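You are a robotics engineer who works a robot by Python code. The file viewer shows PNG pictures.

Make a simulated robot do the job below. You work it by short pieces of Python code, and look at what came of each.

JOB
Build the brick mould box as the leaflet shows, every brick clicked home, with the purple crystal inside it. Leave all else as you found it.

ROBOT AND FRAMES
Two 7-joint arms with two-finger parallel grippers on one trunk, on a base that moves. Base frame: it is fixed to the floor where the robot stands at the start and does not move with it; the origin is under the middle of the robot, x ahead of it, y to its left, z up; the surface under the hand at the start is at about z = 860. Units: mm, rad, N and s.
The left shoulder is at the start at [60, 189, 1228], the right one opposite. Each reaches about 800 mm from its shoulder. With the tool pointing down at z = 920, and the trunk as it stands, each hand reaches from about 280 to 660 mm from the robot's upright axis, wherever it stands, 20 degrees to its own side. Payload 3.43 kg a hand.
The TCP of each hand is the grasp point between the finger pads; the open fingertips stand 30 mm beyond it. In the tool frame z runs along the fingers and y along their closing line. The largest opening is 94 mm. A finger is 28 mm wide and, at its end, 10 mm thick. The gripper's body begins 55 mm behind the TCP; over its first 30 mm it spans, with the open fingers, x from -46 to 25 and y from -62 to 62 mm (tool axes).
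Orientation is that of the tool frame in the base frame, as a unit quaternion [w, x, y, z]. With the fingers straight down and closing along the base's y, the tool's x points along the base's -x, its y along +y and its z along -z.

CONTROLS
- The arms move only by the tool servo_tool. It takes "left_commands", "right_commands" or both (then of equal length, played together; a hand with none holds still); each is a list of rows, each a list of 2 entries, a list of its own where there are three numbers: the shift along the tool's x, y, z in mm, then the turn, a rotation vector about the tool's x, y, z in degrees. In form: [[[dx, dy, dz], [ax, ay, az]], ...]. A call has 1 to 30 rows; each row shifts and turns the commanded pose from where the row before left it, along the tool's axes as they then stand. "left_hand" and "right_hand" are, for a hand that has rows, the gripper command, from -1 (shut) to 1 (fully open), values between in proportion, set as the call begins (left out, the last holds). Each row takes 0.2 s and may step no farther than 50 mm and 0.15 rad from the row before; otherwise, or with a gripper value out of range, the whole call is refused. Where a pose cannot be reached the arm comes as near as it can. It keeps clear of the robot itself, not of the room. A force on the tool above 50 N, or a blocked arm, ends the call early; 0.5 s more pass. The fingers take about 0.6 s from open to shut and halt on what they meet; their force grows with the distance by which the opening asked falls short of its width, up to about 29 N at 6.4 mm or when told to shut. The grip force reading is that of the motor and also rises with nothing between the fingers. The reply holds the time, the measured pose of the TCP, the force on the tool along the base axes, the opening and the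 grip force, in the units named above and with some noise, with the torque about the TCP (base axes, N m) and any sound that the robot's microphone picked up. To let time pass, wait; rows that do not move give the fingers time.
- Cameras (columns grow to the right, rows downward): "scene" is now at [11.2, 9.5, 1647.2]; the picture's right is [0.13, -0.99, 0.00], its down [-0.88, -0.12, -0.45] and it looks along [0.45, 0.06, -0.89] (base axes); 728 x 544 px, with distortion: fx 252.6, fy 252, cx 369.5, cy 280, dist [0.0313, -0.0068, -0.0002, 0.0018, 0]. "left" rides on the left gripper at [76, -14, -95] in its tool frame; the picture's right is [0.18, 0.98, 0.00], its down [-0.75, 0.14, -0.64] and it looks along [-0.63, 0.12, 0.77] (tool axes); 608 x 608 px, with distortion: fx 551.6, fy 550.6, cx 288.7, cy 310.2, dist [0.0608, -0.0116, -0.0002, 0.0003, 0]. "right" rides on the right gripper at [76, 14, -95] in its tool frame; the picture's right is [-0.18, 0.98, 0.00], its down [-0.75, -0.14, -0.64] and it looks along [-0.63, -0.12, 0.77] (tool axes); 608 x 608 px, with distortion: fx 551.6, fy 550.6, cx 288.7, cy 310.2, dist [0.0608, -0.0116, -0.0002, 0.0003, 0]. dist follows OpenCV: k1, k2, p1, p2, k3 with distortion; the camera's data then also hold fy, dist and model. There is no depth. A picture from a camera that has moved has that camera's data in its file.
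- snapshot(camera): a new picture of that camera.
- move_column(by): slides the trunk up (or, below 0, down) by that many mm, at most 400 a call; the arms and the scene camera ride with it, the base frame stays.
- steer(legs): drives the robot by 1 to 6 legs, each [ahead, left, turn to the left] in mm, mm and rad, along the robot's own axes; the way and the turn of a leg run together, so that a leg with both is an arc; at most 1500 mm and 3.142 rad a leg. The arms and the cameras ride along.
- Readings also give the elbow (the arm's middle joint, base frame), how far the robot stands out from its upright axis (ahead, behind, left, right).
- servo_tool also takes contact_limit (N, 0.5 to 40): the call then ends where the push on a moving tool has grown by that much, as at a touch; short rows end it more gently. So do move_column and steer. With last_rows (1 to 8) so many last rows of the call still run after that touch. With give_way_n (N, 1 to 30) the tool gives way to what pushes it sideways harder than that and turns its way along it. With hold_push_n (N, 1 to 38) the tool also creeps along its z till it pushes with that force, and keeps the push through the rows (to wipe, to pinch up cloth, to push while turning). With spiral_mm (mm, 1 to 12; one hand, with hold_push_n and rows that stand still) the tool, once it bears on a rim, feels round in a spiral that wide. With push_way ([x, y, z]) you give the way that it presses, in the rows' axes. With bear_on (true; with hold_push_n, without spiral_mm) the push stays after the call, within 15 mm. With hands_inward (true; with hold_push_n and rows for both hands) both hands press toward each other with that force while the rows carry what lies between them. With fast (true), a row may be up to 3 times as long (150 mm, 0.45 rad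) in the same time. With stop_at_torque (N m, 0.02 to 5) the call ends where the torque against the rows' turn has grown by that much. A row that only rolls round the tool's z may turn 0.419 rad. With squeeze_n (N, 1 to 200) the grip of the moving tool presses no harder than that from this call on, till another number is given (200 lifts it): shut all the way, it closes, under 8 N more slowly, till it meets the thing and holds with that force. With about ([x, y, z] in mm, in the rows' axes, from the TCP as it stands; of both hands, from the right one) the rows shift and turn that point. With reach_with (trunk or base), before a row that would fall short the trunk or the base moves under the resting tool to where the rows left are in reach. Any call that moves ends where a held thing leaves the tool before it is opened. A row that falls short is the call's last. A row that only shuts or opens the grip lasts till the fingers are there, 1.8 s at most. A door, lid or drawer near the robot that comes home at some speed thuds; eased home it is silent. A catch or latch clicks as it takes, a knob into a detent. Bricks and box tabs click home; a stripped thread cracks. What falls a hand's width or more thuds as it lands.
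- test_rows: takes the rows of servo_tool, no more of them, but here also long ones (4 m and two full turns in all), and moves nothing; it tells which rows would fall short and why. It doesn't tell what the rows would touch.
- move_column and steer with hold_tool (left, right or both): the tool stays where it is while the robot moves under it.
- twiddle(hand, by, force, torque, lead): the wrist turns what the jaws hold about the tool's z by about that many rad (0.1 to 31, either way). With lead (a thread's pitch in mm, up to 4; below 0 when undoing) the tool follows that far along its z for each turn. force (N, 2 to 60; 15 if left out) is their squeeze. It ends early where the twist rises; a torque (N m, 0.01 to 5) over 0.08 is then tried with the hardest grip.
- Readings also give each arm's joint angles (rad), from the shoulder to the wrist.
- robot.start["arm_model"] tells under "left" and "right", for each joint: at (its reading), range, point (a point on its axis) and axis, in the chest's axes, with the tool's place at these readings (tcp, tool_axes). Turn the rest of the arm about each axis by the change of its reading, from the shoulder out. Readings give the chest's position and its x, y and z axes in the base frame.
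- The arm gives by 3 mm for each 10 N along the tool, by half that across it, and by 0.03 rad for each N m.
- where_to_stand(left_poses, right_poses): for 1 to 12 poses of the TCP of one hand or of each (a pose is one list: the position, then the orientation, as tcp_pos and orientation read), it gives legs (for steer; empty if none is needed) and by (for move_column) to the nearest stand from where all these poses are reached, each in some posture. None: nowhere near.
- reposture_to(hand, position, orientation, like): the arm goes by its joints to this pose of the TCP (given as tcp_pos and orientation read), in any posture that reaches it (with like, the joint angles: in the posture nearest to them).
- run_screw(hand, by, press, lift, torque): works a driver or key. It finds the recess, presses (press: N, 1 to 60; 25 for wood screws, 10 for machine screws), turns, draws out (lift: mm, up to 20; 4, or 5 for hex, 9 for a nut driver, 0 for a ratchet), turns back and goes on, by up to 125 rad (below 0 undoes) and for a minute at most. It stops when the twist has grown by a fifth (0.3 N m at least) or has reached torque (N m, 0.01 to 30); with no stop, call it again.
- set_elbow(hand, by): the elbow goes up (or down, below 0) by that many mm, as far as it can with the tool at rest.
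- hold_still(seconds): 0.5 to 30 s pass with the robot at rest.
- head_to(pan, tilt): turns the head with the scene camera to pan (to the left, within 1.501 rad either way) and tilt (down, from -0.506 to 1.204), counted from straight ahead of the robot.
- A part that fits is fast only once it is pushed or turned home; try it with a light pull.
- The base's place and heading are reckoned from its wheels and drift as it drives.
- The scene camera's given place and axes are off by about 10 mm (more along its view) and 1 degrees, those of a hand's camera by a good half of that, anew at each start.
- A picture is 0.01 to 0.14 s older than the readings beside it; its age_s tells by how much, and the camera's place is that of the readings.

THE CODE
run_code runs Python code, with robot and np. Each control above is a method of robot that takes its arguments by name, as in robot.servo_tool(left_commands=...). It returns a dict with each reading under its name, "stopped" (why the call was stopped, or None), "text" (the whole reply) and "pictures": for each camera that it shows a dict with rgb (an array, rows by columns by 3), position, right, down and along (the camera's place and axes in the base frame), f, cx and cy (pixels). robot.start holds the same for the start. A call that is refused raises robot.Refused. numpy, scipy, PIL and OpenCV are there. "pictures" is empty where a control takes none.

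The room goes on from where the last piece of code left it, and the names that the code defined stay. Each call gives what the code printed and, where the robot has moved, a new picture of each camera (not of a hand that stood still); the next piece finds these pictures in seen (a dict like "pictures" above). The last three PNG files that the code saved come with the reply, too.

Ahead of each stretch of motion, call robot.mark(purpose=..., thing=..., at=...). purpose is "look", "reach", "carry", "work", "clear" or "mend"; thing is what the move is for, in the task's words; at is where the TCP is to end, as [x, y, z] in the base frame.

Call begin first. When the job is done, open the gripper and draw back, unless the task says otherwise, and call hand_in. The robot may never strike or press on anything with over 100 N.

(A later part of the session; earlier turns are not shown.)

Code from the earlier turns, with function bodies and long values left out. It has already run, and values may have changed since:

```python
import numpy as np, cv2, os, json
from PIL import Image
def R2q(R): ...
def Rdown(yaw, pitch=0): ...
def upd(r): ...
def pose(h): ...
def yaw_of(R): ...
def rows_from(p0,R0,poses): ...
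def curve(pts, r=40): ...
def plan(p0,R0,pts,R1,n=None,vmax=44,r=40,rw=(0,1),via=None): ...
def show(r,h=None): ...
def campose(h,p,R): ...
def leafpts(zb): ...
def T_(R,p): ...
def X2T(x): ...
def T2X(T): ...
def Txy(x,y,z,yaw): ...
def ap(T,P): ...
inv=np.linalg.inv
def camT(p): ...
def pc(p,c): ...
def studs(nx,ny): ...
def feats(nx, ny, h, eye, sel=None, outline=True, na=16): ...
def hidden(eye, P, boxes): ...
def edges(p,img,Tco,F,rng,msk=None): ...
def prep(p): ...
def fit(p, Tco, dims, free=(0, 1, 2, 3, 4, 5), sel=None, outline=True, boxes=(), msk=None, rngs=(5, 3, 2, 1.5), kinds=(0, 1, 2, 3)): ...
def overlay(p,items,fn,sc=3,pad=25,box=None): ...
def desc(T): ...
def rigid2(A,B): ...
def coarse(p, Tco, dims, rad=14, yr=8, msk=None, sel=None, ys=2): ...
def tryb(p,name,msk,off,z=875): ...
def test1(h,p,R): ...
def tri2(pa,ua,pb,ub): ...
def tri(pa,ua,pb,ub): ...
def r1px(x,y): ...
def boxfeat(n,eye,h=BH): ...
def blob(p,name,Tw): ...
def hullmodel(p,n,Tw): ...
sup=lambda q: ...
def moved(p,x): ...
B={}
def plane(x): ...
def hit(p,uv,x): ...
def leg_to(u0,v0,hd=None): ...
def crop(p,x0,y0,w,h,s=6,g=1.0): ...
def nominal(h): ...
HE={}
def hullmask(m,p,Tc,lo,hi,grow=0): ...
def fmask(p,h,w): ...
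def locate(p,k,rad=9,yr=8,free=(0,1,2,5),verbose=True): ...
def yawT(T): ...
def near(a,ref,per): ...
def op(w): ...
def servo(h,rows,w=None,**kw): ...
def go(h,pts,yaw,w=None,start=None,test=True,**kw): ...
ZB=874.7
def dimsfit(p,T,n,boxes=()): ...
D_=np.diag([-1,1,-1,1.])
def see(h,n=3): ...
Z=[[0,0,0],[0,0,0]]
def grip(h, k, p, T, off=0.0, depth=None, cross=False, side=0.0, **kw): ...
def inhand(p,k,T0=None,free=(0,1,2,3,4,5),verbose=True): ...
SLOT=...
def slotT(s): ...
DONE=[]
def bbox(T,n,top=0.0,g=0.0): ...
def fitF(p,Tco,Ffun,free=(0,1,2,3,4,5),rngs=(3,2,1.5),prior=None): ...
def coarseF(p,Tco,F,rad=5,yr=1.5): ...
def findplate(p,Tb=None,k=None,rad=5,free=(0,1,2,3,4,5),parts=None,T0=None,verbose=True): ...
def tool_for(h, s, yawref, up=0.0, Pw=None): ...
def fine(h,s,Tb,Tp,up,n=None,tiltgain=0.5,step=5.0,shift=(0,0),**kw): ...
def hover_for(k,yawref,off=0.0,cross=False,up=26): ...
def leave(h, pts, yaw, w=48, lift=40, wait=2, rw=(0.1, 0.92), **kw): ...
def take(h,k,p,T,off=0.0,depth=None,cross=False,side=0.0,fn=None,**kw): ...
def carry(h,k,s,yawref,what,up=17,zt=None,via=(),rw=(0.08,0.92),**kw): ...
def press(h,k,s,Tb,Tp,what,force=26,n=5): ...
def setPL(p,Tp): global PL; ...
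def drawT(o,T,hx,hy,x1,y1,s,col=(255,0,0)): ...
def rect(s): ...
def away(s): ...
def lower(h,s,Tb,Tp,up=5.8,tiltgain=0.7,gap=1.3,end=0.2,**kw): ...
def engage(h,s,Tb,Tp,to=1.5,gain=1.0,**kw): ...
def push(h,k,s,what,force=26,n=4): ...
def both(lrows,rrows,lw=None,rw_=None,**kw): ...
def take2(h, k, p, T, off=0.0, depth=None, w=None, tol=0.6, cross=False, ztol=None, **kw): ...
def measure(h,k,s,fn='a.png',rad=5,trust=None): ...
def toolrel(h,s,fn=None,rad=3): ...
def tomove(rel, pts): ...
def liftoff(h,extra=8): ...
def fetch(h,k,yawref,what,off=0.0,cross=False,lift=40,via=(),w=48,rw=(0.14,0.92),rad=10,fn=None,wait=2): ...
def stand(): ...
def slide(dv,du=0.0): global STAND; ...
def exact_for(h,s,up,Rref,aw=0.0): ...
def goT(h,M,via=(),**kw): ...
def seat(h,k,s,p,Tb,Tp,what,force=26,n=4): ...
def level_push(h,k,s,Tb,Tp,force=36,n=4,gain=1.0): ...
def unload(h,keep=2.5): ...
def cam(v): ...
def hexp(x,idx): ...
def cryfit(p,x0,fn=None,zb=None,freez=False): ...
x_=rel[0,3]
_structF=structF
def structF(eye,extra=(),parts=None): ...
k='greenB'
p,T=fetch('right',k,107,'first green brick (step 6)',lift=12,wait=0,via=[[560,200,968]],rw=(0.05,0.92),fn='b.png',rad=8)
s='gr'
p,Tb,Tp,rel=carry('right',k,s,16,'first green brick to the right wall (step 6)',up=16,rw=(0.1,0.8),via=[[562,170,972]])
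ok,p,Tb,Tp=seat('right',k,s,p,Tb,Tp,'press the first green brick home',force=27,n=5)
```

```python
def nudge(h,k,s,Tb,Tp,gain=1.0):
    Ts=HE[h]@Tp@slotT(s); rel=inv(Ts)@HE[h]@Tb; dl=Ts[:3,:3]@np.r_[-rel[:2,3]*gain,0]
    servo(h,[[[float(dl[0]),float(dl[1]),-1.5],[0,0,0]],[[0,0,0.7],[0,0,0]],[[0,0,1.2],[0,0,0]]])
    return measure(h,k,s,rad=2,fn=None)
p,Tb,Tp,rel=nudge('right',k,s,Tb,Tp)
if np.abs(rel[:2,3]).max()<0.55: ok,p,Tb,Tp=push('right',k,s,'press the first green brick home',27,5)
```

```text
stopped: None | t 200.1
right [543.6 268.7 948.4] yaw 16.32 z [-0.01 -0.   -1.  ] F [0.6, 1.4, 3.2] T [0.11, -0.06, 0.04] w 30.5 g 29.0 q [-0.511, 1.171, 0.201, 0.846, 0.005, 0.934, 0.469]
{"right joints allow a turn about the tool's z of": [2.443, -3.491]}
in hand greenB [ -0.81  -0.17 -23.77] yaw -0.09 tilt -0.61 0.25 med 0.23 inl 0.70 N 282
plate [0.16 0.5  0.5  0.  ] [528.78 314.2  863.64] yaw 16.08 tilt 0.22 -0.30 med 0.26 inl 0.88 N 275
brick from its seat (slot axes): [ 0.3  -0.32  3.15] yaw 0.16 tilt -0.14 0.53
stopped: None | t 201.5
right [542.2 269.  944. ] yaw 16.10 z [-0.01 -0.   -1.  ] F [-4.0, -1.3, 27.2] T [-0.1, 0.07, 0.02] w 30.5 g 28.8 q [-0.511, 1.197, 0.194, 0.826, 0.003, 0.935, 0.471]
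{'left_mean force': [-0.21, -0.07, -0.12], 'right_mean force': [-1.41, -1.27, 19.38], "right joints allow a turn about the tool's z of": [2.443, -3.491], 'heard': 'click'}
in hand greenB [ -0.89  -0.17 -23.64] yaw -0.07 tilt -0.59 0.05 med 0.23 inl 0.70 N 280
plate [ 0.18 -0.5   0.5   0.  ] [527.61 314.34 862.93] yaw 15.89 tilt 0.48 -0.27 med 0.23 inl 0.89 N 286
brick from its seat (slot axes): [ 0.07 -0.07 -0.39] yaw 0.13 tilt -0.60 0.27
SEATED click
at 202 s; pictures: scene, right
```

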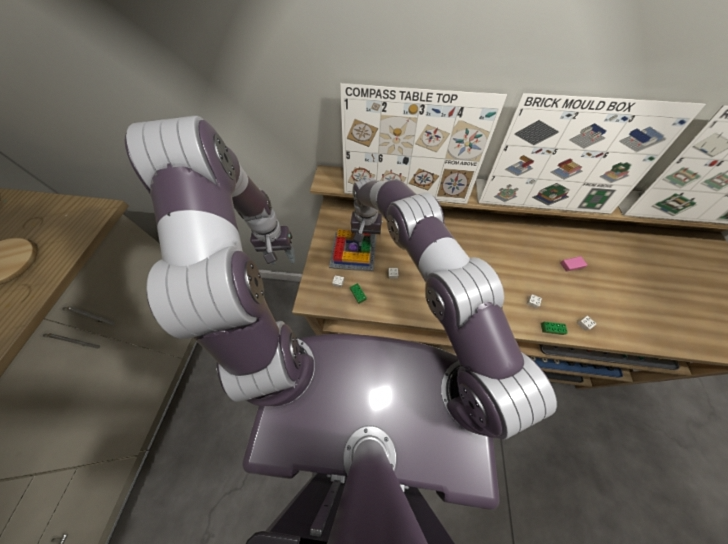

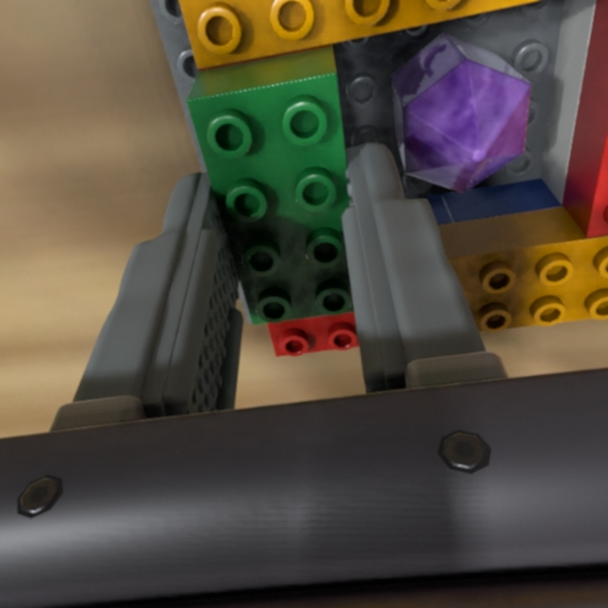

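```python
def away(s):
    lo,hi=rect(s); v=np.zeros(2)
    for t in DONE:
        if SLOT[t][4]!=SLOT[s][4]: continue
        a,b=rect(t); ov=np.minimum(hi,b)-np.maximum(lo,a); sg=np.sign(lo+hi-a-b)
        for j in(0,1):
            if ov[j]==0 and ov[1-j]>0: v[j]+=sg[j]
        if (ov==0).all(): j=0 if SLOT[s][2]==90 else 1; v[j]+=sg[j]
    return (inv(slotT(s))[:3,:3]@np.r_[np.clip(v,-1,1),0])[:2]
def seat(h,k,s,p,Tb,Tp,what,force=27,n=5):
    setPL(p,Tp); lower(h,s,Tb,Tp,up=7,tiltgain=0.6)
    p,Tb,Tp,rel=measure(h,k,s,rad=3,fn=None)
    assert np.abs(rel[:2,3]).max()<2.5 and rel[2,3]<10.5,'off'
    robot.mark(purpose='work',thing=what,at=list(pose(h)[0]-[0,0,rel[2,3]]))
    engage(h,s,Tb,Tp,gain=0.9)
    p,Tb,Tp,rel=measure(h,k,s,rad=3,fn=None)
    good=lambda r:np.hypot(*r[:2,3])<0.5 or (r[2,3]<3.6 and np.hypot(*r[:2,3])<0.75)
    if not good(rel): p,Tb,Tp,rel=nudge(h,k,s,Tb,Tp)
    if not good(rel): print('NOT ENGAGED'); return False,p,Tb,Tp
    return push(h,k,s,what,force,n)
robot.mark(purpose='clear',thing='first green brick',at=list(pose('right')[0]+[0,0,40])); unload('right')
k='greenD'; p,T=fetch('right',k,-77,'second green brick (step 6)',off=1,lift=36,w=46,via=[[520,-60,975]],rw=(0.1,0.92),fn='b.png',rad=8)
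take('right',k,p,T,off=1)
s='gf'; p,Tb,Tp,rel=carry('right',k,s,-74,'second green brick to the front wall (step 6)',up=27,via=[[480,-60,985]])
```

```text
stopped: None | t 202.2
right [544.2 269.7 944.1] yaw 16.10 z [-0.01 -0.   -1.  ] F [0.3, 1.3, 2.4] T [0.08, -0.21, 0.0] w 30.5 g 28.7 q [-0.511, 1.182, 0.199, 0.838, 0.002, 0.929, 0.473]
{"right joints allow a turn about the tool's z of": [2.443, -3.491]}
stopped: None | t 207.9
right [ 475.3 -390.5  935.2] yaw -77.66 z [-0.   -0.01 -1.  ] F [0.6, -0.6, 0.2] T [0.0, 0.01, 0.03] w 45.6 g 0.0 q [0.956, 0.752, 0.522, 1.36, -0.023, 0.504, 0.663]
{"right joints allow a turn about the tool's z of": [2.269, -3.665]}
greenD [ 0.16  1.5  -0.5   2.  ] [ 477.63 -391.42  875.8 ] yaw -76.19 tilt 0.00 0.00 med 0.27 inl 0.76 [-0.1  -0.36]
grip at [ 477.39 -390.45  900.3 ] -76.19
stopped: None | t 209.1
right [ 478.4 -390.4  900.8] yaw -76.19 z [-0.01  0.01 -1.  ] F [-0.4, 0.4, 0.3] T [0.01, -0.01, -0.02] w 45.6 g 0.0 q [0.956, 0.855, 0.522, 1.29, -0.003, 0.482, 0.62]
{"right joints allow a turn about the tool's z of": [2.269, -3.491]}
stopped: None | t 210.1
right [ 478.5 -389.9  900.8] yaw -76.10 z [ 0.    0.01 -1.  ] F [0.7, -0.7, 0.7] T [-0.03, 0.0, 0.02] w 30.5 g 28.9 q [0.958, 0.853, 0.524, 1.292, 0.009, 0.478, 0.607]
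{'left_mean force': [-0.23, 0.23, -0.26], 'right_mean force': [0.0, -0.04, 0.4], "right joints allow a turn about the tool's z of": [2.269, -3.491]}
in hand greenD [  1.02  -0.2  -25.01] yaw -0.06 tilt -0.10 0.12 med 0.28 inl 0.58 N 259
stopped: None | t 215.1
right [481.6 300.7 969.2] yaw -74.15 z [-0.01 -0.01 -1.  ] F [0.2, -0.1, -0.6] T [0.03, 0.05, 0.0] w 30.5 g 29.5 q [-0.639, 1.012, 0.286, 0.977, 0.0, 0.873, 2.18]
{"right joints allow a turn about the tool's z of": [0.698, -5.061]}
in hand greenD [  1.17  -0.23 -25.17] yaw -0.10 tilt -0.27 0.31 med 0.24 inl 0.54 N 244
plate [ 0.17  0.   -0.5   0.  ] [527.91 313.56 862.83] yaw 16.01 tilt 0.39 0.25 med 0.23 inl 0.89 N 278
brick from its seat (slot axes): [-0.49  1.05 23.27] yaw -0.26 tilt 0.71 -0.27
at 215 s; pictures: scene, right, b.png, a.png
```

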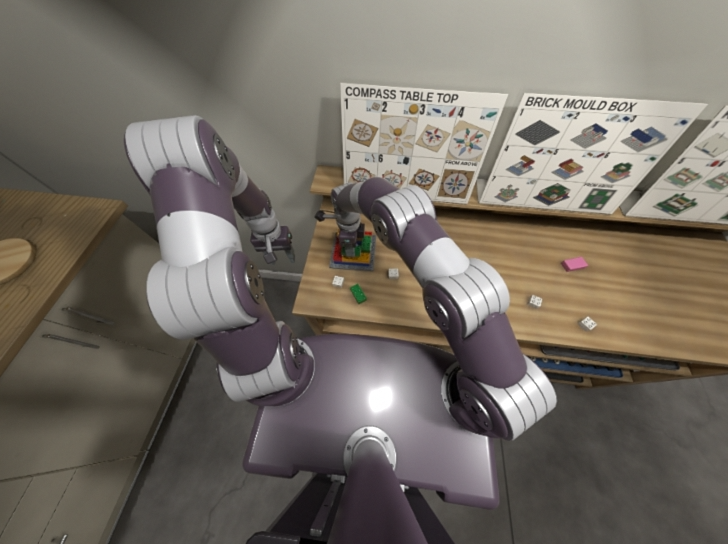

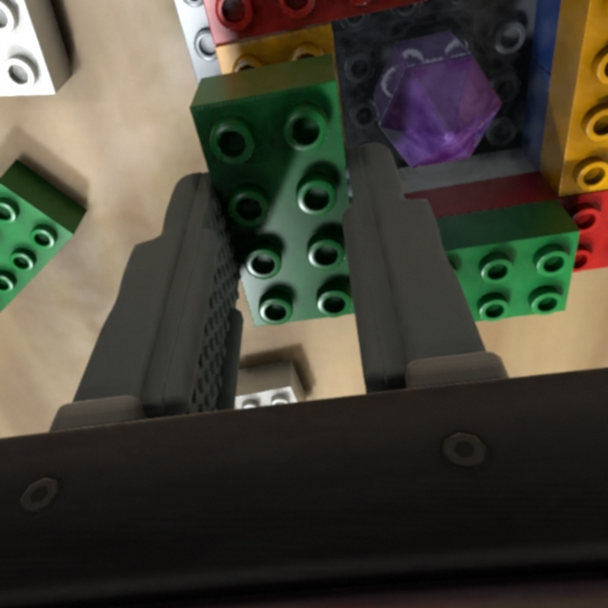

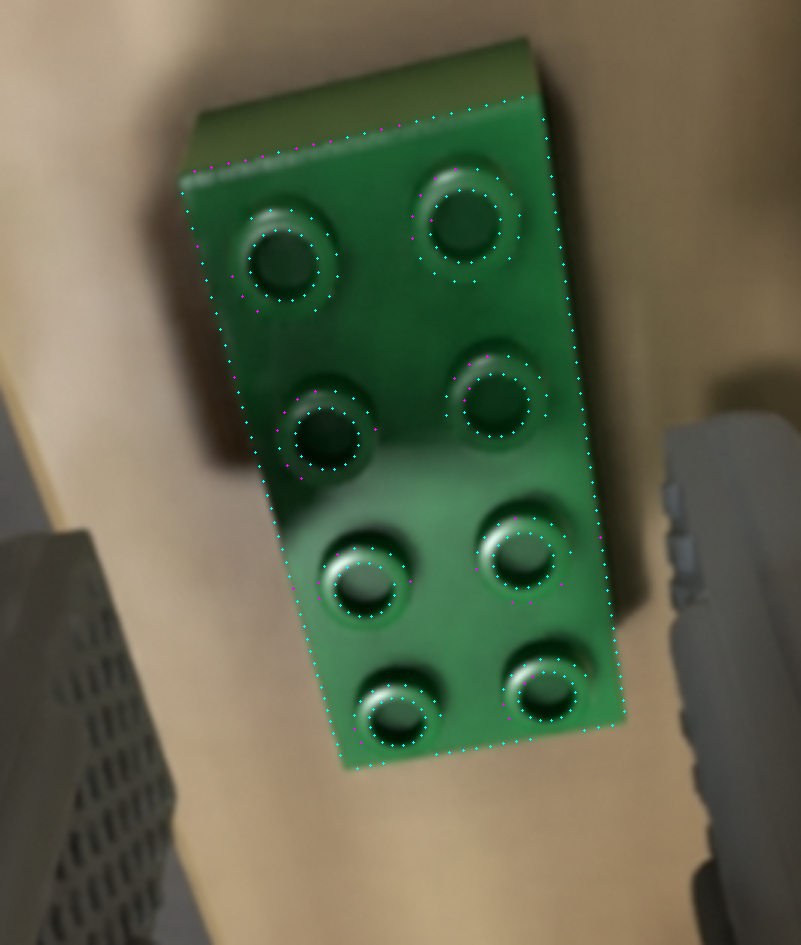

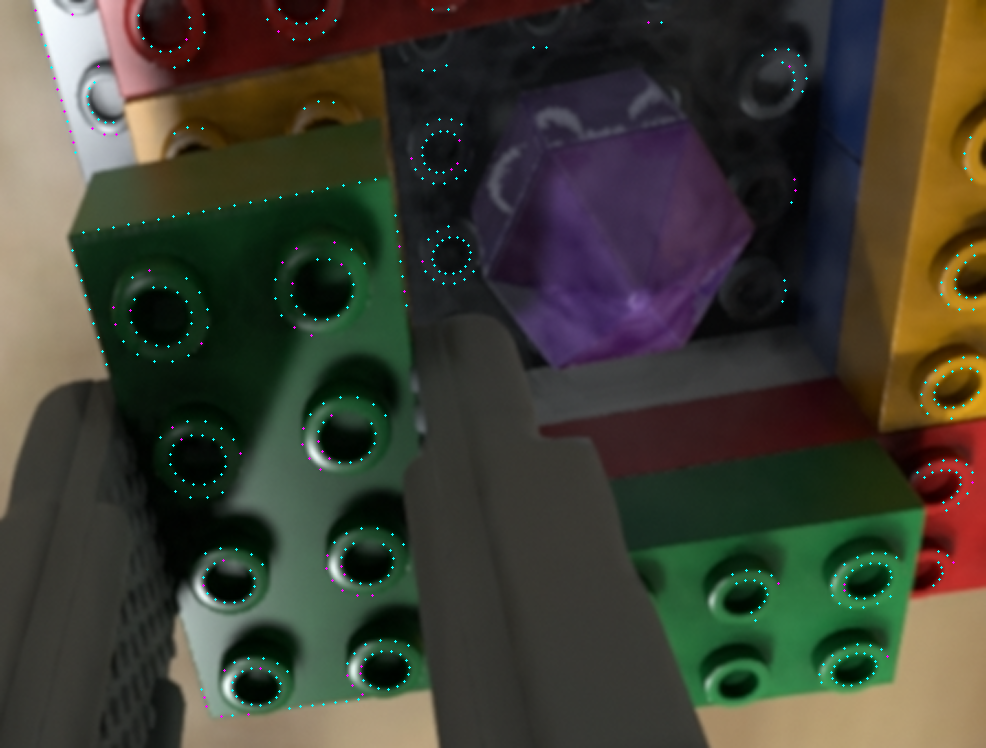

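```python
ok,p,Tb,Tp=seat('right',k,s,p,Tb,Tp,'press the second green brick home')
```

```text
stopped: None | t 216.4
right [484.1 302.9 952.3] yaw -73.74 z [-0.01 -0.   -1.  ] F [0.2, 0.3, -0.9] T [-0.03, -0.01, -0.05] w 30.5 g 29.3 q [-0.634, 1.054, 0.286, 0.951, 0.009, 0.853, 2.161]
{"right joints allow a turn about the tool's z of": [0.698, -5.061]}
in hand greenD [  1.16  -0.25 -25.17] yaw -0.13 tilt -0.29 0.17 med 0.24 inl 0.56 N 246
plate [0.18 1.5  0.5  0.  ] [529.44 314.87 862.11] yaw 15.94 tilt 0.20 0.07 med 0.30 inl 0.85 N 248
brick from its seat (slot axes): [-0.11 -0.44  7.26] yaw 0.19 tilt 0.29 0.11
stopped: None | t 217.4
right [482.5 302.3 948.7] yaw -74.15 z [-0.01  0.   -1.  ] F [0.9, -1.2, 7.0] T [0.02, 0.0, 0.02] w 30.5 g 29.0 q [-0.635, 1.063, 0.286, 0.946, 0.01, 0.848, 2.169]
{"right joints allow a turn about the tool's z of": [0.698, -5.061]}
in hand greenD [  1.08  -0.21 -25.02] yaw -0.14 tilt -0.28 0.28 med 0.28 inl 0.54 N 245
plate [0.18 1.   0.   0.  ] [528.88 313.92 861.77] yaw 16.04 tilt 0.19 0.11 med 0.33 inl 0.82 N 263
brick from its seat (slot axes): [0.78 0.4  4.15] yaw -0.33 tilt 0.16 -0.01
stopped: None | t 218.2
right [482.3 301.9 948.5] yaw -74.15 z [-0.01  0.   -1.  ] F [-2.0, 0.6, 7.4] T [0.01, 0.1, 0.05] w 30.5 g 29.2 q [-0.634, 1.066, 0.286, 0.944, 0.012, 0.85, 2.164]
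{"right joints allow a turn about the tool's z of": [0.698, -5.061]}
in hand greenD [  1.13  -0.24 -25.11] yaw -0.12 tilt -0.33 0.42 med 0.25 inl 0.53 N 246
plate [0.18 0.   0.5  0.  ] [527.73 314.16 862.41] yaw 15.79 tilt 0.27 0.23 med 0.30 inl 0.84 N 257
brick from its seat (slot axes): [-0.21 -0.15  3.16] yaw -0.05 tilt 0.31 -0.06
stopped: None | t 219.4
right [483.  302.7 945.6] yaw -74.06 z [-0.01  0.   -1.  ] F [-1.7, -1.6, 24.7] T [-0.12, 0.17, 0.05] w 30.5 g 29.4 q [-0.632, 1.082, 0.283, 0.93, 0.012, 0.848, 2.164]
{'left_mean force': [0.09, 0.11, 0.17], 'right_mean force': [-3.2, -1.47, 19.77], "right joints allow a turn about the tool's z of": [0.698, -5.061], 'heard': 'click'}
in hand greenD [  1.11  -0.24 -25.05] yaw -0.15 tilt -0.25 -0.03 med 0.26 inl 0.54 N 245
plate [0.18 1.   0.5  0.  ] [528.55 314.87 862.86] yaw 15.90 tilt 0.31 0.04 med 0.34 inl 0.83 N 264
brick from its seat (slot axes): [-0.19 -0.11 -0.17] yaw -0.11 tilt 0.06 0.18
SEATED click
at 219 s; pictures: scene, right
```

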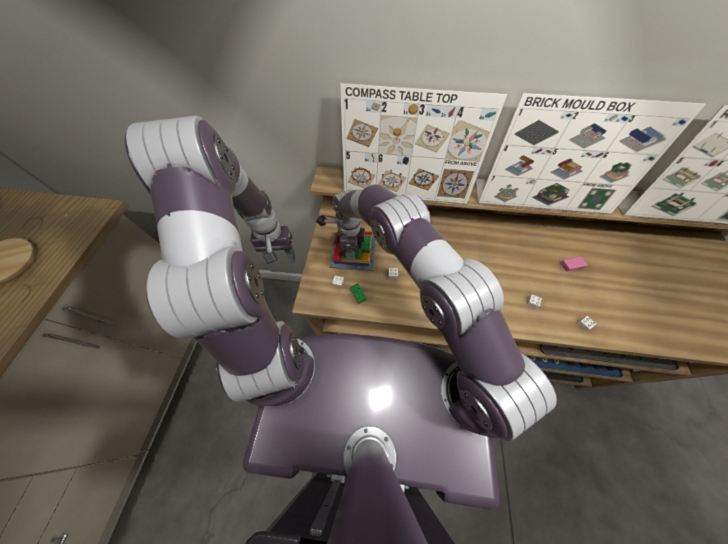

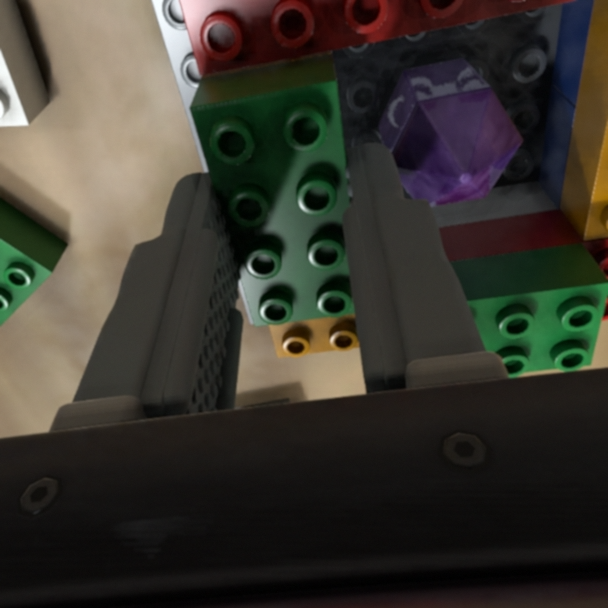

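```python
robot.mark(purpose='clear',thing='second green brick',at=list(pose('right')[0]+[0,0,40])); unload('right')
B['sqD']=Txy(555,-331,ZB,-3); B['sqC']=Txy(531,-487,ZB,-30); B['greenA'][:2,3]=[368,234]
k='greenA'; q,yw=hover_for(k,50,off=1)
qr,ywr=hover_for('sqD',-3,up=45)
p0,R0=pose('right'); rrows=[Z]*2+plan(p0,R0,[p0+[0,0,38],[520,0,985],qr+[0,0,25],qr],Rdown(ywr),rw=(0.1,0.9),r=25)
p0,R0=pose('left'); lr=plan(p0,R0,[q+[-10,20,55],q],Rdown(yw),rw=(0,0.85),n=13); lrows=[Z]*(len(rrows)-len(lr))+lr; print(len(rrows),len(lr))
robot.mark(purpose='reach',thing='third green brick (step 6), the right hand making room',at=list(q-[0,0,31]))
both(lrows,rrows,None,44)
p=see('left'); T,i=locate(p,k,rad=8); overlay(p,[(T,i)],'b.png',3,pad=60)
```

```text
stopped: None | t 220.1
right [484.5 301.7 944.5] yaw -74.15 z [-0.01  0.   -1.  ] F [-0.2, 1.1, 3.8] T [0.09, 0.04, 0.01] w 30.5 g 28.9 q [-0.632, 1.072, 0.286, 0.941, 0.012, 0.843, 2.164]
{"right joints allow a turn about the tool's z of": [0.698, -5.061]}
20 13
stopped: None | t 225.9
left [367.  231.9 931.6] yaw 49.69 z [ 0. -0. -1.] F [-0.4, 0.1, -0.2] T [0.02, 0.01, 0.03] w 48.4 g 0.2 q [-0.333, 0.422, 0.81, 1.724, 0.012, 0.182, 0.942]
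right [ 554.4 -332.8  950.1] yaw -2.98 z [ 0.   -0.01 -1.  ] F [-0.3, -0.6, 0.2] T [0.04, -0.01, -0.03] w 44.5 g 0.0 q [0.75, 0.799, 0.466, 1.25, -0.005, 0.62, -0.449]
{"left joints allow a turn about the tool's z of": [4.014, -1.92], "right joints allow a turn about the tool's z of": [3.316, -2.443]}
greenA [ 0.14 -1.5   1.    0.  ] [369.23 233.49 876.74] yaw -130.38 tilt 0.00 0.00 med 0.21 inl 0.92 [-0.05 -0.18]
at 226 s; pictures: scene, right, left, b.png
```

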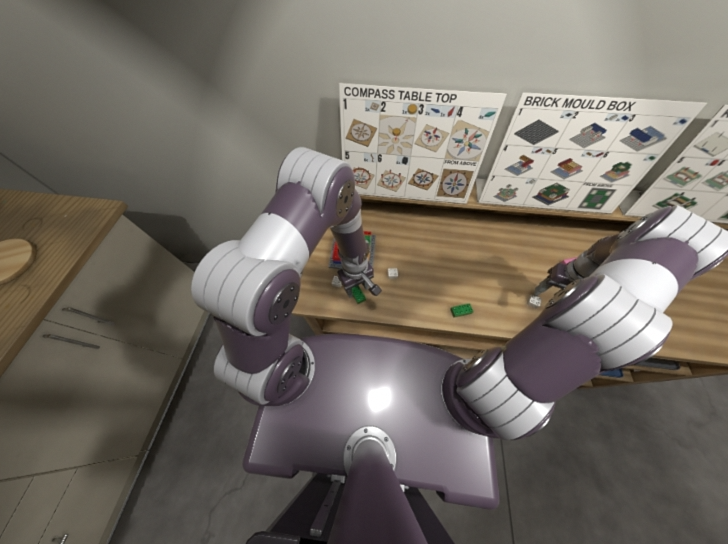

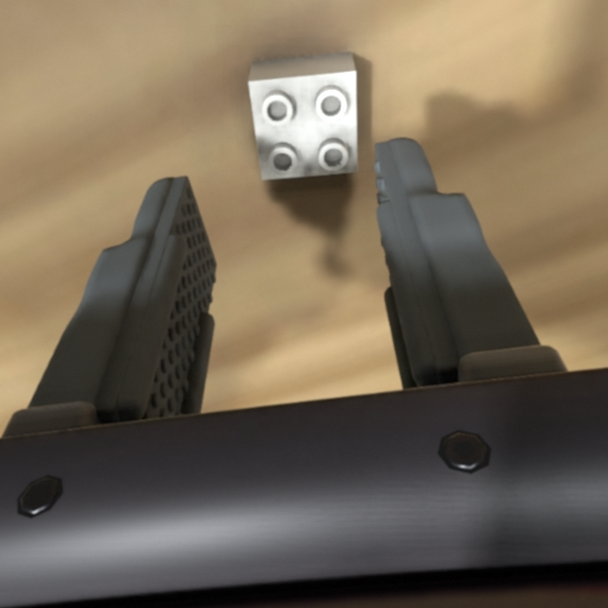

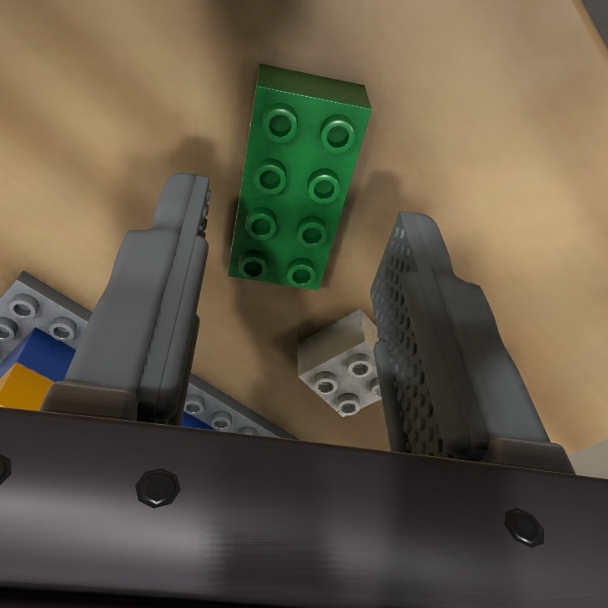

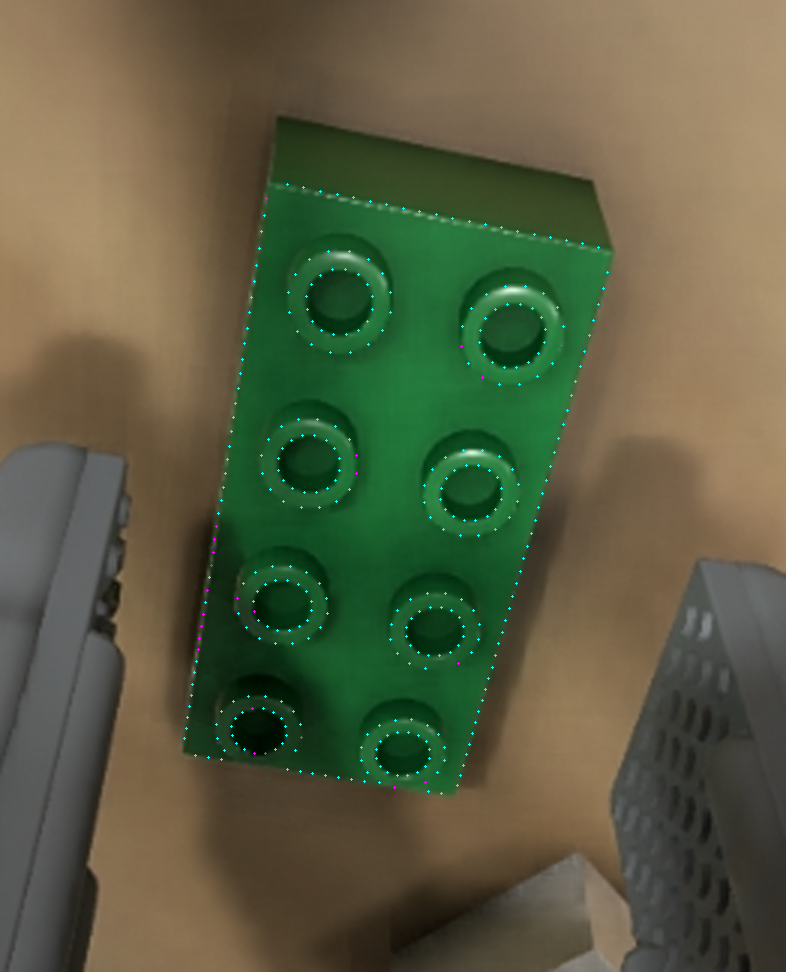

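```python
take('left',k,p,T,off=1)
s='gb'; p,Tb,Tp,rel=carry('left',k,s,106,'third green brick to the back wall (step 6)',up=28,zt=988)
```

```text
grip at [368.58 232.73 901.24] 49.62
stopped: None | t 226.8
left [369.9 234.  900.5] yaw 49.69 z [ 0. -0. -1.] F [0.6, -0.2, 0.4] T [0.0, 0.02, -0.01] w 48.4 g 0.1 q [-0.328, 0.52, 0.833, 1.653, 0.016, 0.133, 0.934]
{"left joints allow a turn about the tool's z of": [6.283, -1.92]}
stopped: None | t 227.4
left [369.9 234.  900.4] yaw 49.69 z [-0.  0. -1.] F [0.0, -0.5, 0.5] T [0.01, 0.0, -0.02] w 30.3 g 29.0 q [-0.332, 0.525, 0.826, 1.655, -0.028, 0.138, 0.981]
{'left_mean force': [0.28, 0.36, 0.39], 'right_mean force': [0.1, -0.09, -0.17], "left joints allow a turn about the tool's z of": [6.283, -1.92]}
in hand greenA [ -0.33   0.4  -24.02] yaw -0.15 tilt 0.09 -0.42 med 0.21 inl 0.68 N 267
stopped: None | t 229.9
left [575.7 327.4 972.2] yaw 106.01 z [ 0. -0. -1.] F [-0.2, -0.4, 0.8] T [0.03, 0.03, -0.01] w 30.3 g 28.7 q [-0.115, 0.969, 0.337, 0.977, 0.003, 0.852, 1.717]
{"left joints allow a turn about the tool's z of": [4.712, -1.222]}
in hand greenA [ -0.28   0.48 -24.17] yaw -0.09 tilt 0.02 -0.03 med 0.20 inl 0.69 N 266
plate [0.19 0.5  2.   0.  ] [528.96 317.07 863.62] yaw 15.90 tilt 0.01 -0.15 med 0.23 inl 0.91 N 559
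brick from its seat (slot axes): [-3.44  0.67 26.82] yaw 0.02 tilt 0.05 -0.18
at 230 s; pictures: scene, left, a.png
```

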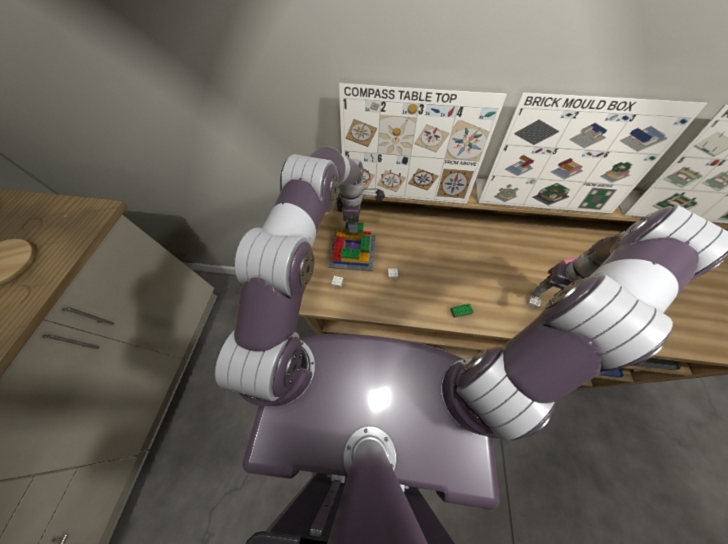

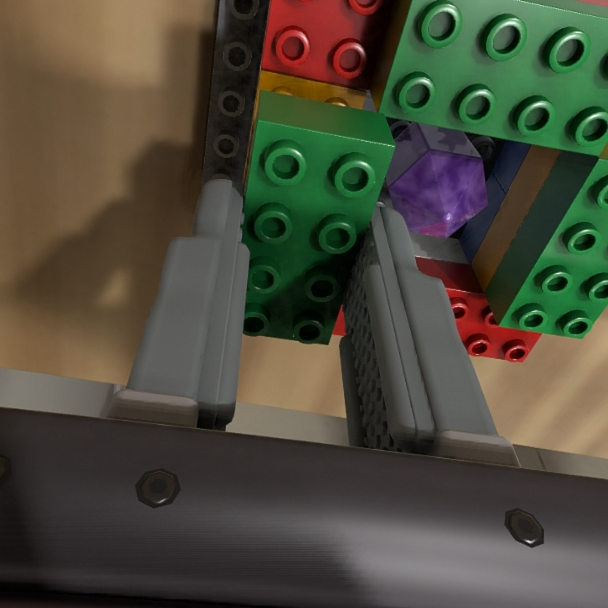

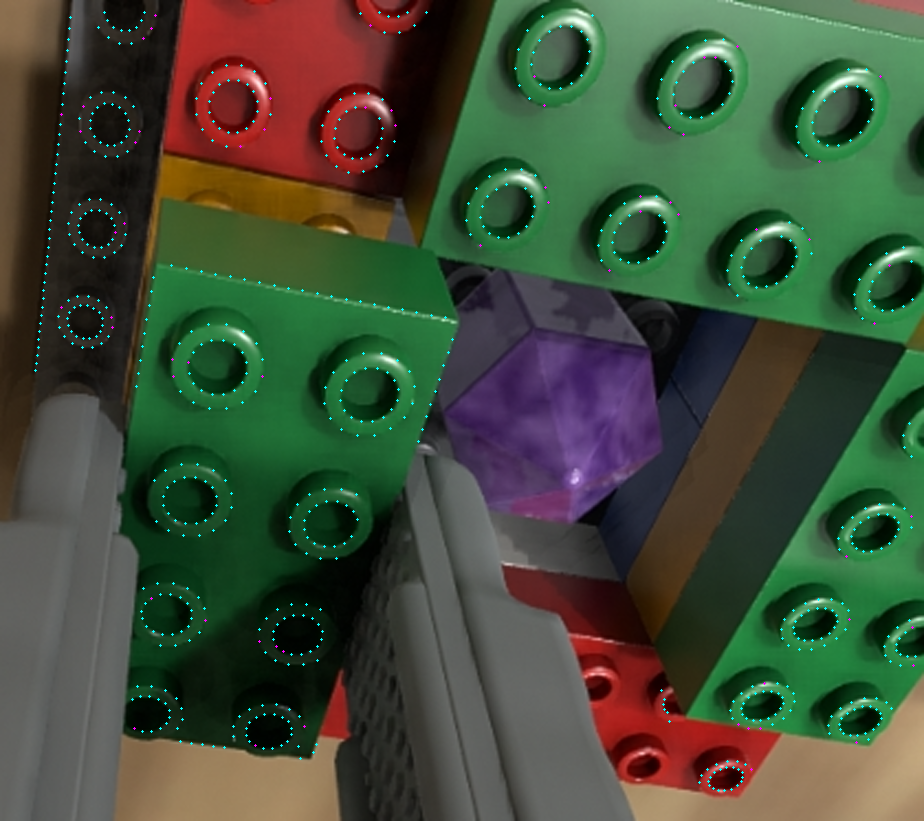

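```python
ok,p,Tb,Tp=seat('left',k,s,p,Tb,Tp,'press the third green brick home')
```

```text
stopped: None | t 231.5
left [573.7 331.8 951.7] yaw 106.01 z [ 0. -0. -1.] F [0.5, 0.0, -0.3] T [-0.03, 0.04, 0.01] w 30.3 g 29.4 q [-0.108, 1.012, 0.344, 0.958, 0.002, 0.826, 1.71]
{"left joints allow a turn about the tool's z of": [4.712, -1.222]}
in hand greenA [ -0.27   0.48 -24.17] yaw -0.08 tilt -0.01 0.05 med 0.21 inl 0.69 N 269
plate [ 0.19 -0.5   1.    0.  ] [528.86 317.87 863.58] yaw 15.92 tilt -0.02 -0.17 med 0.23 inl 0.91 N 473
brick from its seat (slot axes): [0.6  1.49 6.33] yaw 0.01 tilt -0.08 -0.01
stopped: None | t 232.5
left [576.4 330.4 948.2] yaw 105.85 z [ 0. -0. -1.] F [1.0, -0.1, 2.6] T [0.07, 0.01, 0.01] w 30.3 g 29.2 q [-0.11, 1.033, 0.333, 0.939, 0.0, 0.833, 1.714]
{"left joints allow a turn about the tool's z of": [4.712, -1.222]}
in hand greenA [ -0.29   0.48 -24.15] yaw -0.09 tilt 0.03 -0.04 med 0.22 inl 0.69 N 269
plate [ 0.19 -0.5  -0.5   0.  ] [528.63 316.99 862.69] yaw 15.77 tilt 0.02 -0.17 med 0.23 inl 0.92 N 459
brick from its seat (slot axes): [-0.55 -1.12  3.77] yaw -0.01 tilt -0.14 -0.06
stopped: None | t 233.4
left [575.8 330.5 948.2] yaw 105.78 z [ 0. -0. -1.] F [0.5, 0.4, 1.7] T [0.0, 0.02, -0.04] w 30.3 g 29.2 q [-0.108, 1.028, 0.339, 0.946, 0.002, 0.827, 1.71]
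{"left joints allow a turn about the tool's z of": [4.712, -1.222]}
in hand greenA [ -0.28   0.48 -24.16] yaw -0.09 tilt 0.00 -0.01 med 0.20 inl 0.68 N 268
plate [ 0.19  0.   -1.    0.  ] [529.78 316.48 863.33] yaw 15.73 tilt -0.05 -0.22 med 0.24 inl 0.92 N 472
brick from its seat (slot axes): [0.47 0.3  3.06] yaw -0.05 tilt -0.12 -0.03
stopped: None | t 234.6
left [575.4 331.1 944.4] yaw 105.78 z [ 0.  0. -1.] F [-4.4, 0.8, 24.4] T [0.03, 0.3, -0.07] w 30.3 g 28.9 q [-0.108, 1.058, 0.328, 0.922, 0.0, 0.834, 1.71]
{'left_mean force': [-3.26, 0.83, 17.57], 'right_mean force': [-0.15, -0.21, -0.11], "left joints allow a turn about the tool's z of": [4.712, -1.222], 'heard': 'click'}
in hand greenA [ -0.29   0.48 -24.1 ] yaw -0.05 tilt -0.03 0.14 med 0.23 inl 0.68 N 270
plate [0.19 0.   0.   0.  ] [529.15 317.24 863.28] yaw 15.77 tilt 0.06 -0.12 med 0.26 inl 0.92 N 471
brick from its seat (slot axes): [ 0.39  0.22 -0.53] yaw -0.04 tilt -0.22 -0.01
SEATED click
at 235 s; pictures: scene, left
```

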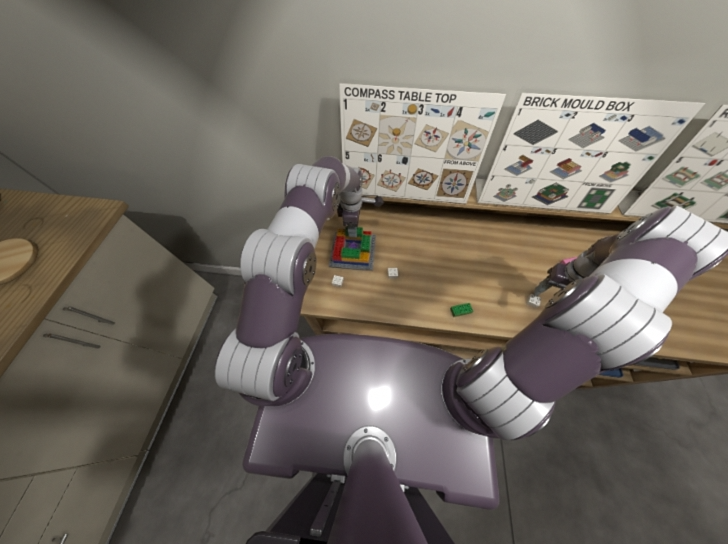

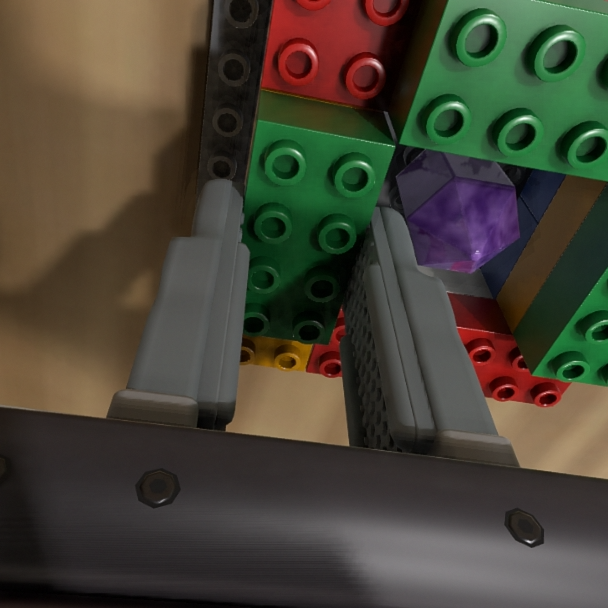

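```python
robot.mark(purpose='clear',thing='third green brick',at=list(pose('left')[0]+[0,0,40])); unload('left')
k='greenC'; p,T=fetch('left',k,-57,'fourth green brick (step 6)',off=1,lift=40,w=44,via=[[500,120,982]],rw=(0.07,0.93),fn='b.png',rad=8)
take('left',k,p,T,off=1)
s='gl'; p,Tb,Tp,rel=carry('left',k,s,16,'fourth green brick to the left wall (step 6)',up=28,zt=986,via=[[465,140,988]])
```

```text
stopped: None | t 235.3
left [577.  331.7 945. ] yaw 105.78 z [ 0.  0. -1.] F [1.9, -0.1, 4.5] T [0.07, 0.05, 0.01] w 30.3 g 28.7 q [-0.106, 1.038, 0.337, 0.937, 0.0, 0.824, 1.71]
{"left joints allow a turn about the tool's z of": [4.712, -1.222]}
stopped: None | t 241.7
left [ 434.5 -110.5  927.7] yaw -56.97 z [-0.  0. -1.] F [-0.3, 0.5, -0.1] T [0.03, 0.03, 0.0] w 44.5 g 0.0 q [-1.019, 1.108, 0.318, 0.883, 0.003, 0.833, -0.222]
{"left joints allow a turn about the tool's z of": [2.793, -3.142]}
greenC [ 0.16  1.5  -1.    0.  ] [ 435.72 -111.2   875.53] yaw -56.47 tilt 0.00 0.00 med 0.23 inl 0.87 [ 0.05 -0.17]
grip at [ 435.16 -110.37  900.03] -56.47
stopped: None | t 242.7
left [ 435.  -110.9  901.8] yaw -56.36 z [-0.  0. -1.] F [-0.1, 0.4, -0.1] T [-0.01, -0.01, 0.01] w 44.5 g 0.1 q [-1.018, 1.187, 0.307, 0.833, 0.003, 0.815, -0.213]
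{"left joints allow a turn about the tool's z of": [2.793, -3.142]}
stopped: None | t 243.3
left [ 435.  -110.7  901.3] yaw -56.36 z [ 0. -0. -1.] F [-0.3, 0.9, 0.3] T [0.01, -0.03, 0.02] w 30.4 g 29.4 q [-1.019, 1.178, 0.314, 0.841, 0.0, 0.805, -0.208]
{'left_mean force': [-0.08, -0.12, 0.13], 'right_mean force': [-0.19, 0.0, 0.06], "left joints allow a turn about the tool's z of": [2.793, -3.142]}
in hand greenC [  1.21   0.39 -25.94] yaw -0.08 tilt -0.17 -0.04 med 0.24 inl 0.63 N 260
stopped: None | t 246.8
left [516.4 363.1 972.5] yaw 15.87 z [-0. -0. -1.] F [-0.1, 0.7, -0.1] T [-0.01, 0.0, 0.02] w 30.4 g 28.9 q [-0.024, 0.759, 0.475, 1.218, 0.0, 0.691, 0.058]
{"left joints allow a turn about the tool's z of": [2.967, -2.967]}
in hand greenC [  0.8    0.3  -25.41] yaw 0.03 tilt 0.07 0.05 med 0.22 inl 0.68 N 268
plate [ 0.18  3.   -1.    0.  ] [532.34 316.98 862.69] yaw 15.85 tilt 0.49 -0.10 med 0.24 inl 0.92 N 427
brick from its seat (slot axes): [-2.75  0.89 26.87] yaw 0.05 tilt -0.19 0.18
at 247 s; pictures: scene, left, b.png, a.png
```

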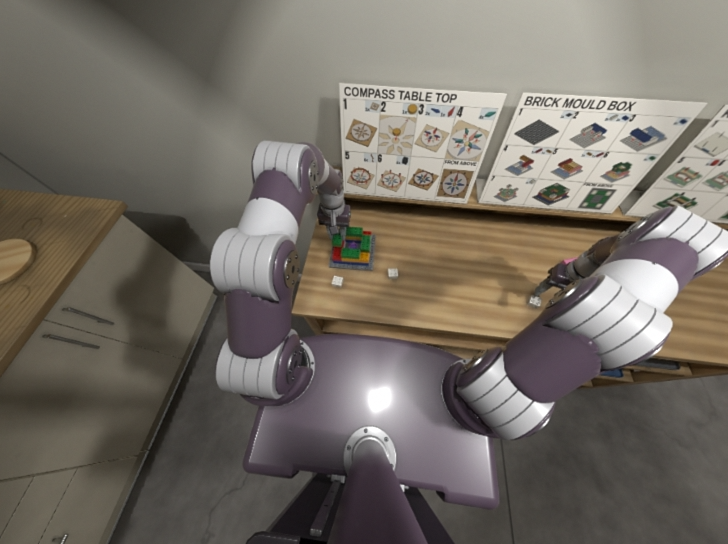

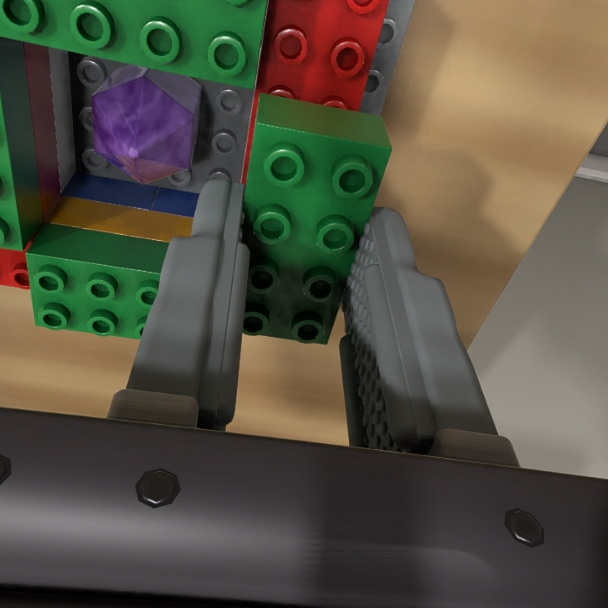

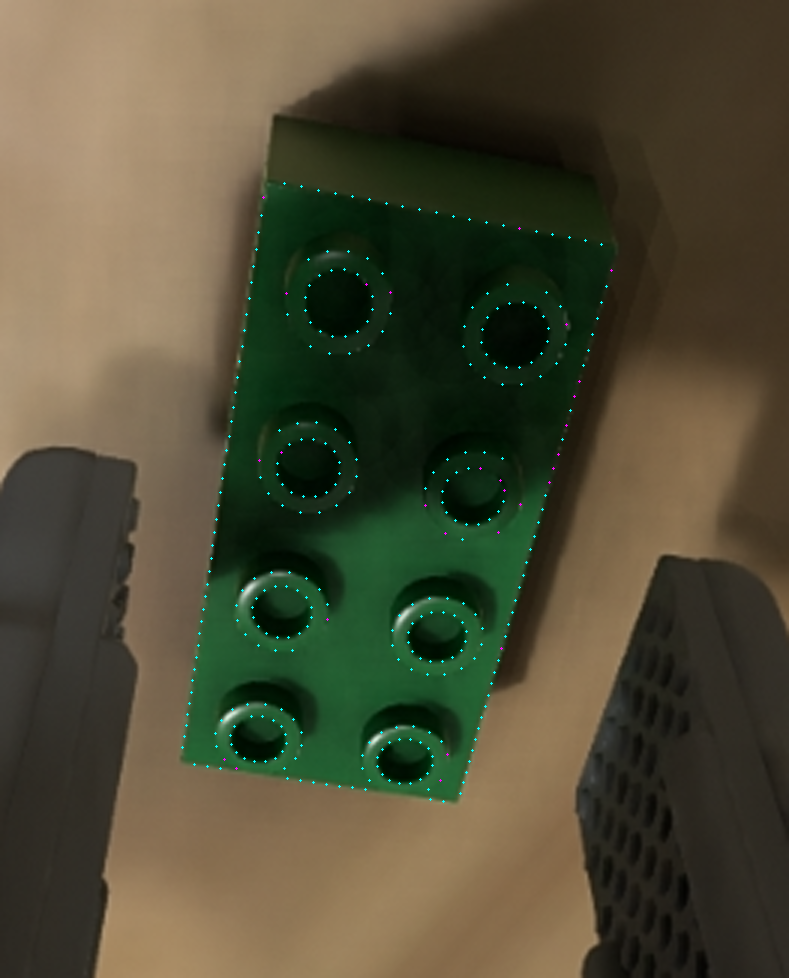

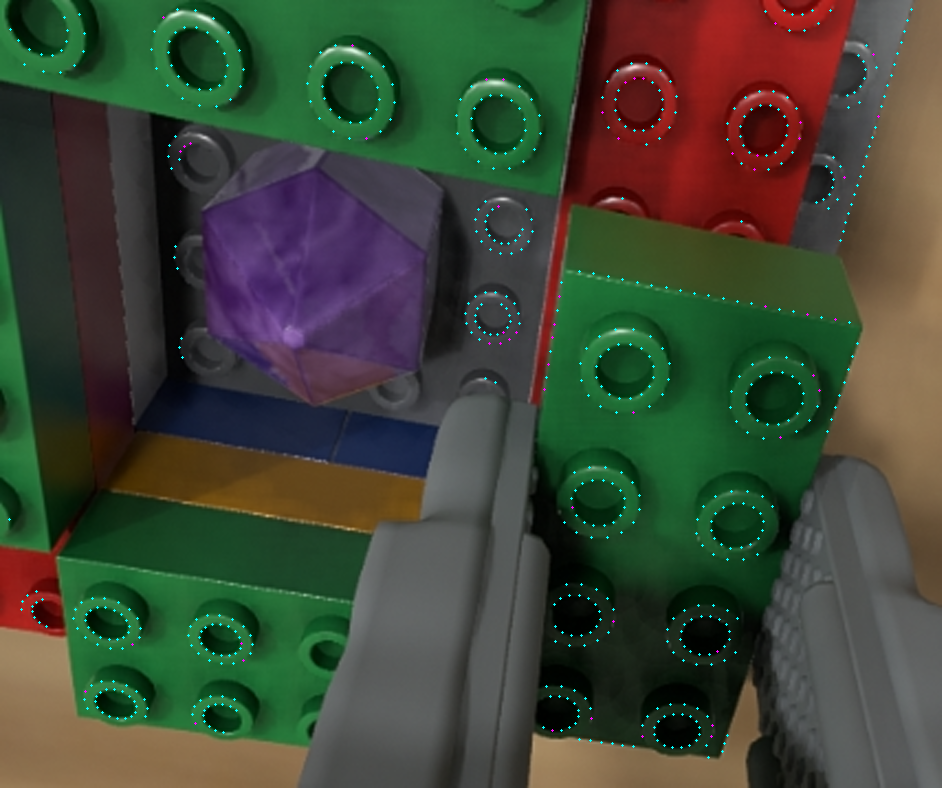

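```python
ok,p,Tb,Tp=seat('left',k,s,p,Tb,Tp,'press the fourth green brick home')
```

```text
stopped: None | t 248.4
left [518.9 365.3 953. ] yaw 15.98 z [-0.01 -0.01 -1.  ] F [-0.1, -0.2, -0.5] T [0.01, -0.01, -0.03] w 30.4 g 29.5 q [-0.019, 0.815, 0.475, 1.182, 0.012, 0.672, 0.042]
{"left joints allow a turn about the tool's z of": [2.967, -2.967]}
in hand greenC [  0.8    0.31 -25.41] yaw 0.04 tilt 0.07 0.04 med 0.23 inl 0.66 N 267
plate [0.19 0.   0.   0.  ] [531.51 317.14 863.06] yaw 15.93 tilt 0.62 -0.06 med 0.26 inl 0.89 N 382
brick from its seat (slot axes): [1.02 1.83 7.  ] yaw 0.09 tilt -0.14 -0.30
stopped: None | t 249.5
left [518.6 362.6 949. ] yaw 15.98 z [-0.   -0.01 -1.  ] F [-0.1, -0.4, 4.4] T [0.02, 0.06, -0.01] w 30.4 g 29.2 q [-0.023, 0.824, 0.478, 1.178, 0.012, 0.661, 0.045]
{"left joints allow a turn about the tool's z of": [2.967, -2.967]}
in hand greenC [  0.8    0.31 -25.41] yaw 0.03 tilt 0.07 0.05 med 0.22 inl 0.69 N 267
plate [ 0.19  0.   -0.5   0.  ] [531.73 316.38 862.89] yaw 16.04 tilt 0.63 -0.11 med 0.28 inl 0.90 N 399
brick from its seat (slot axes): [0.15 0.05 3.19] yaw -0.02 tilt -0.27 -0.26
stopped: None | t 250.8
left [519.9 362.2 945.4] yaw 15.87 z [ 0.   -0.01 -1.  ] F [-2.7, 0.7, 25.7] T [0.01, 0.22, 0.0] w 30.4 g 29.0 q [-0.023, 0.843, 0.475, 1.162, 0.01, 0.663, 0.045]
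{'left_mean force': [-3.21, 0.4, 19.52], 'right_mean force': [0.24, -0.15, -0.08], "left joints allow a turn about the tool's z of": [2.967, -2.967], 'heard': 'click'}
in hand greenC [  0.77   0.32 -25.35] yaw 0.07 tilt 0.06 0.13 med 0.22 inl 0.68 N 267
plate [ 0.19  0.5  -1.    0.  ] [533.29 316.19 862.7 ] yaw 15.94 tilt 0.42 -0.10 med 0.25 inl 0.94 N 409
brick from its seat (slot axes): [ 0.1  -0.02 -0.16] yaw 0.00 tilt -0.31 -0.11
SEATED click
at 251 s; pictures: scene, left
```

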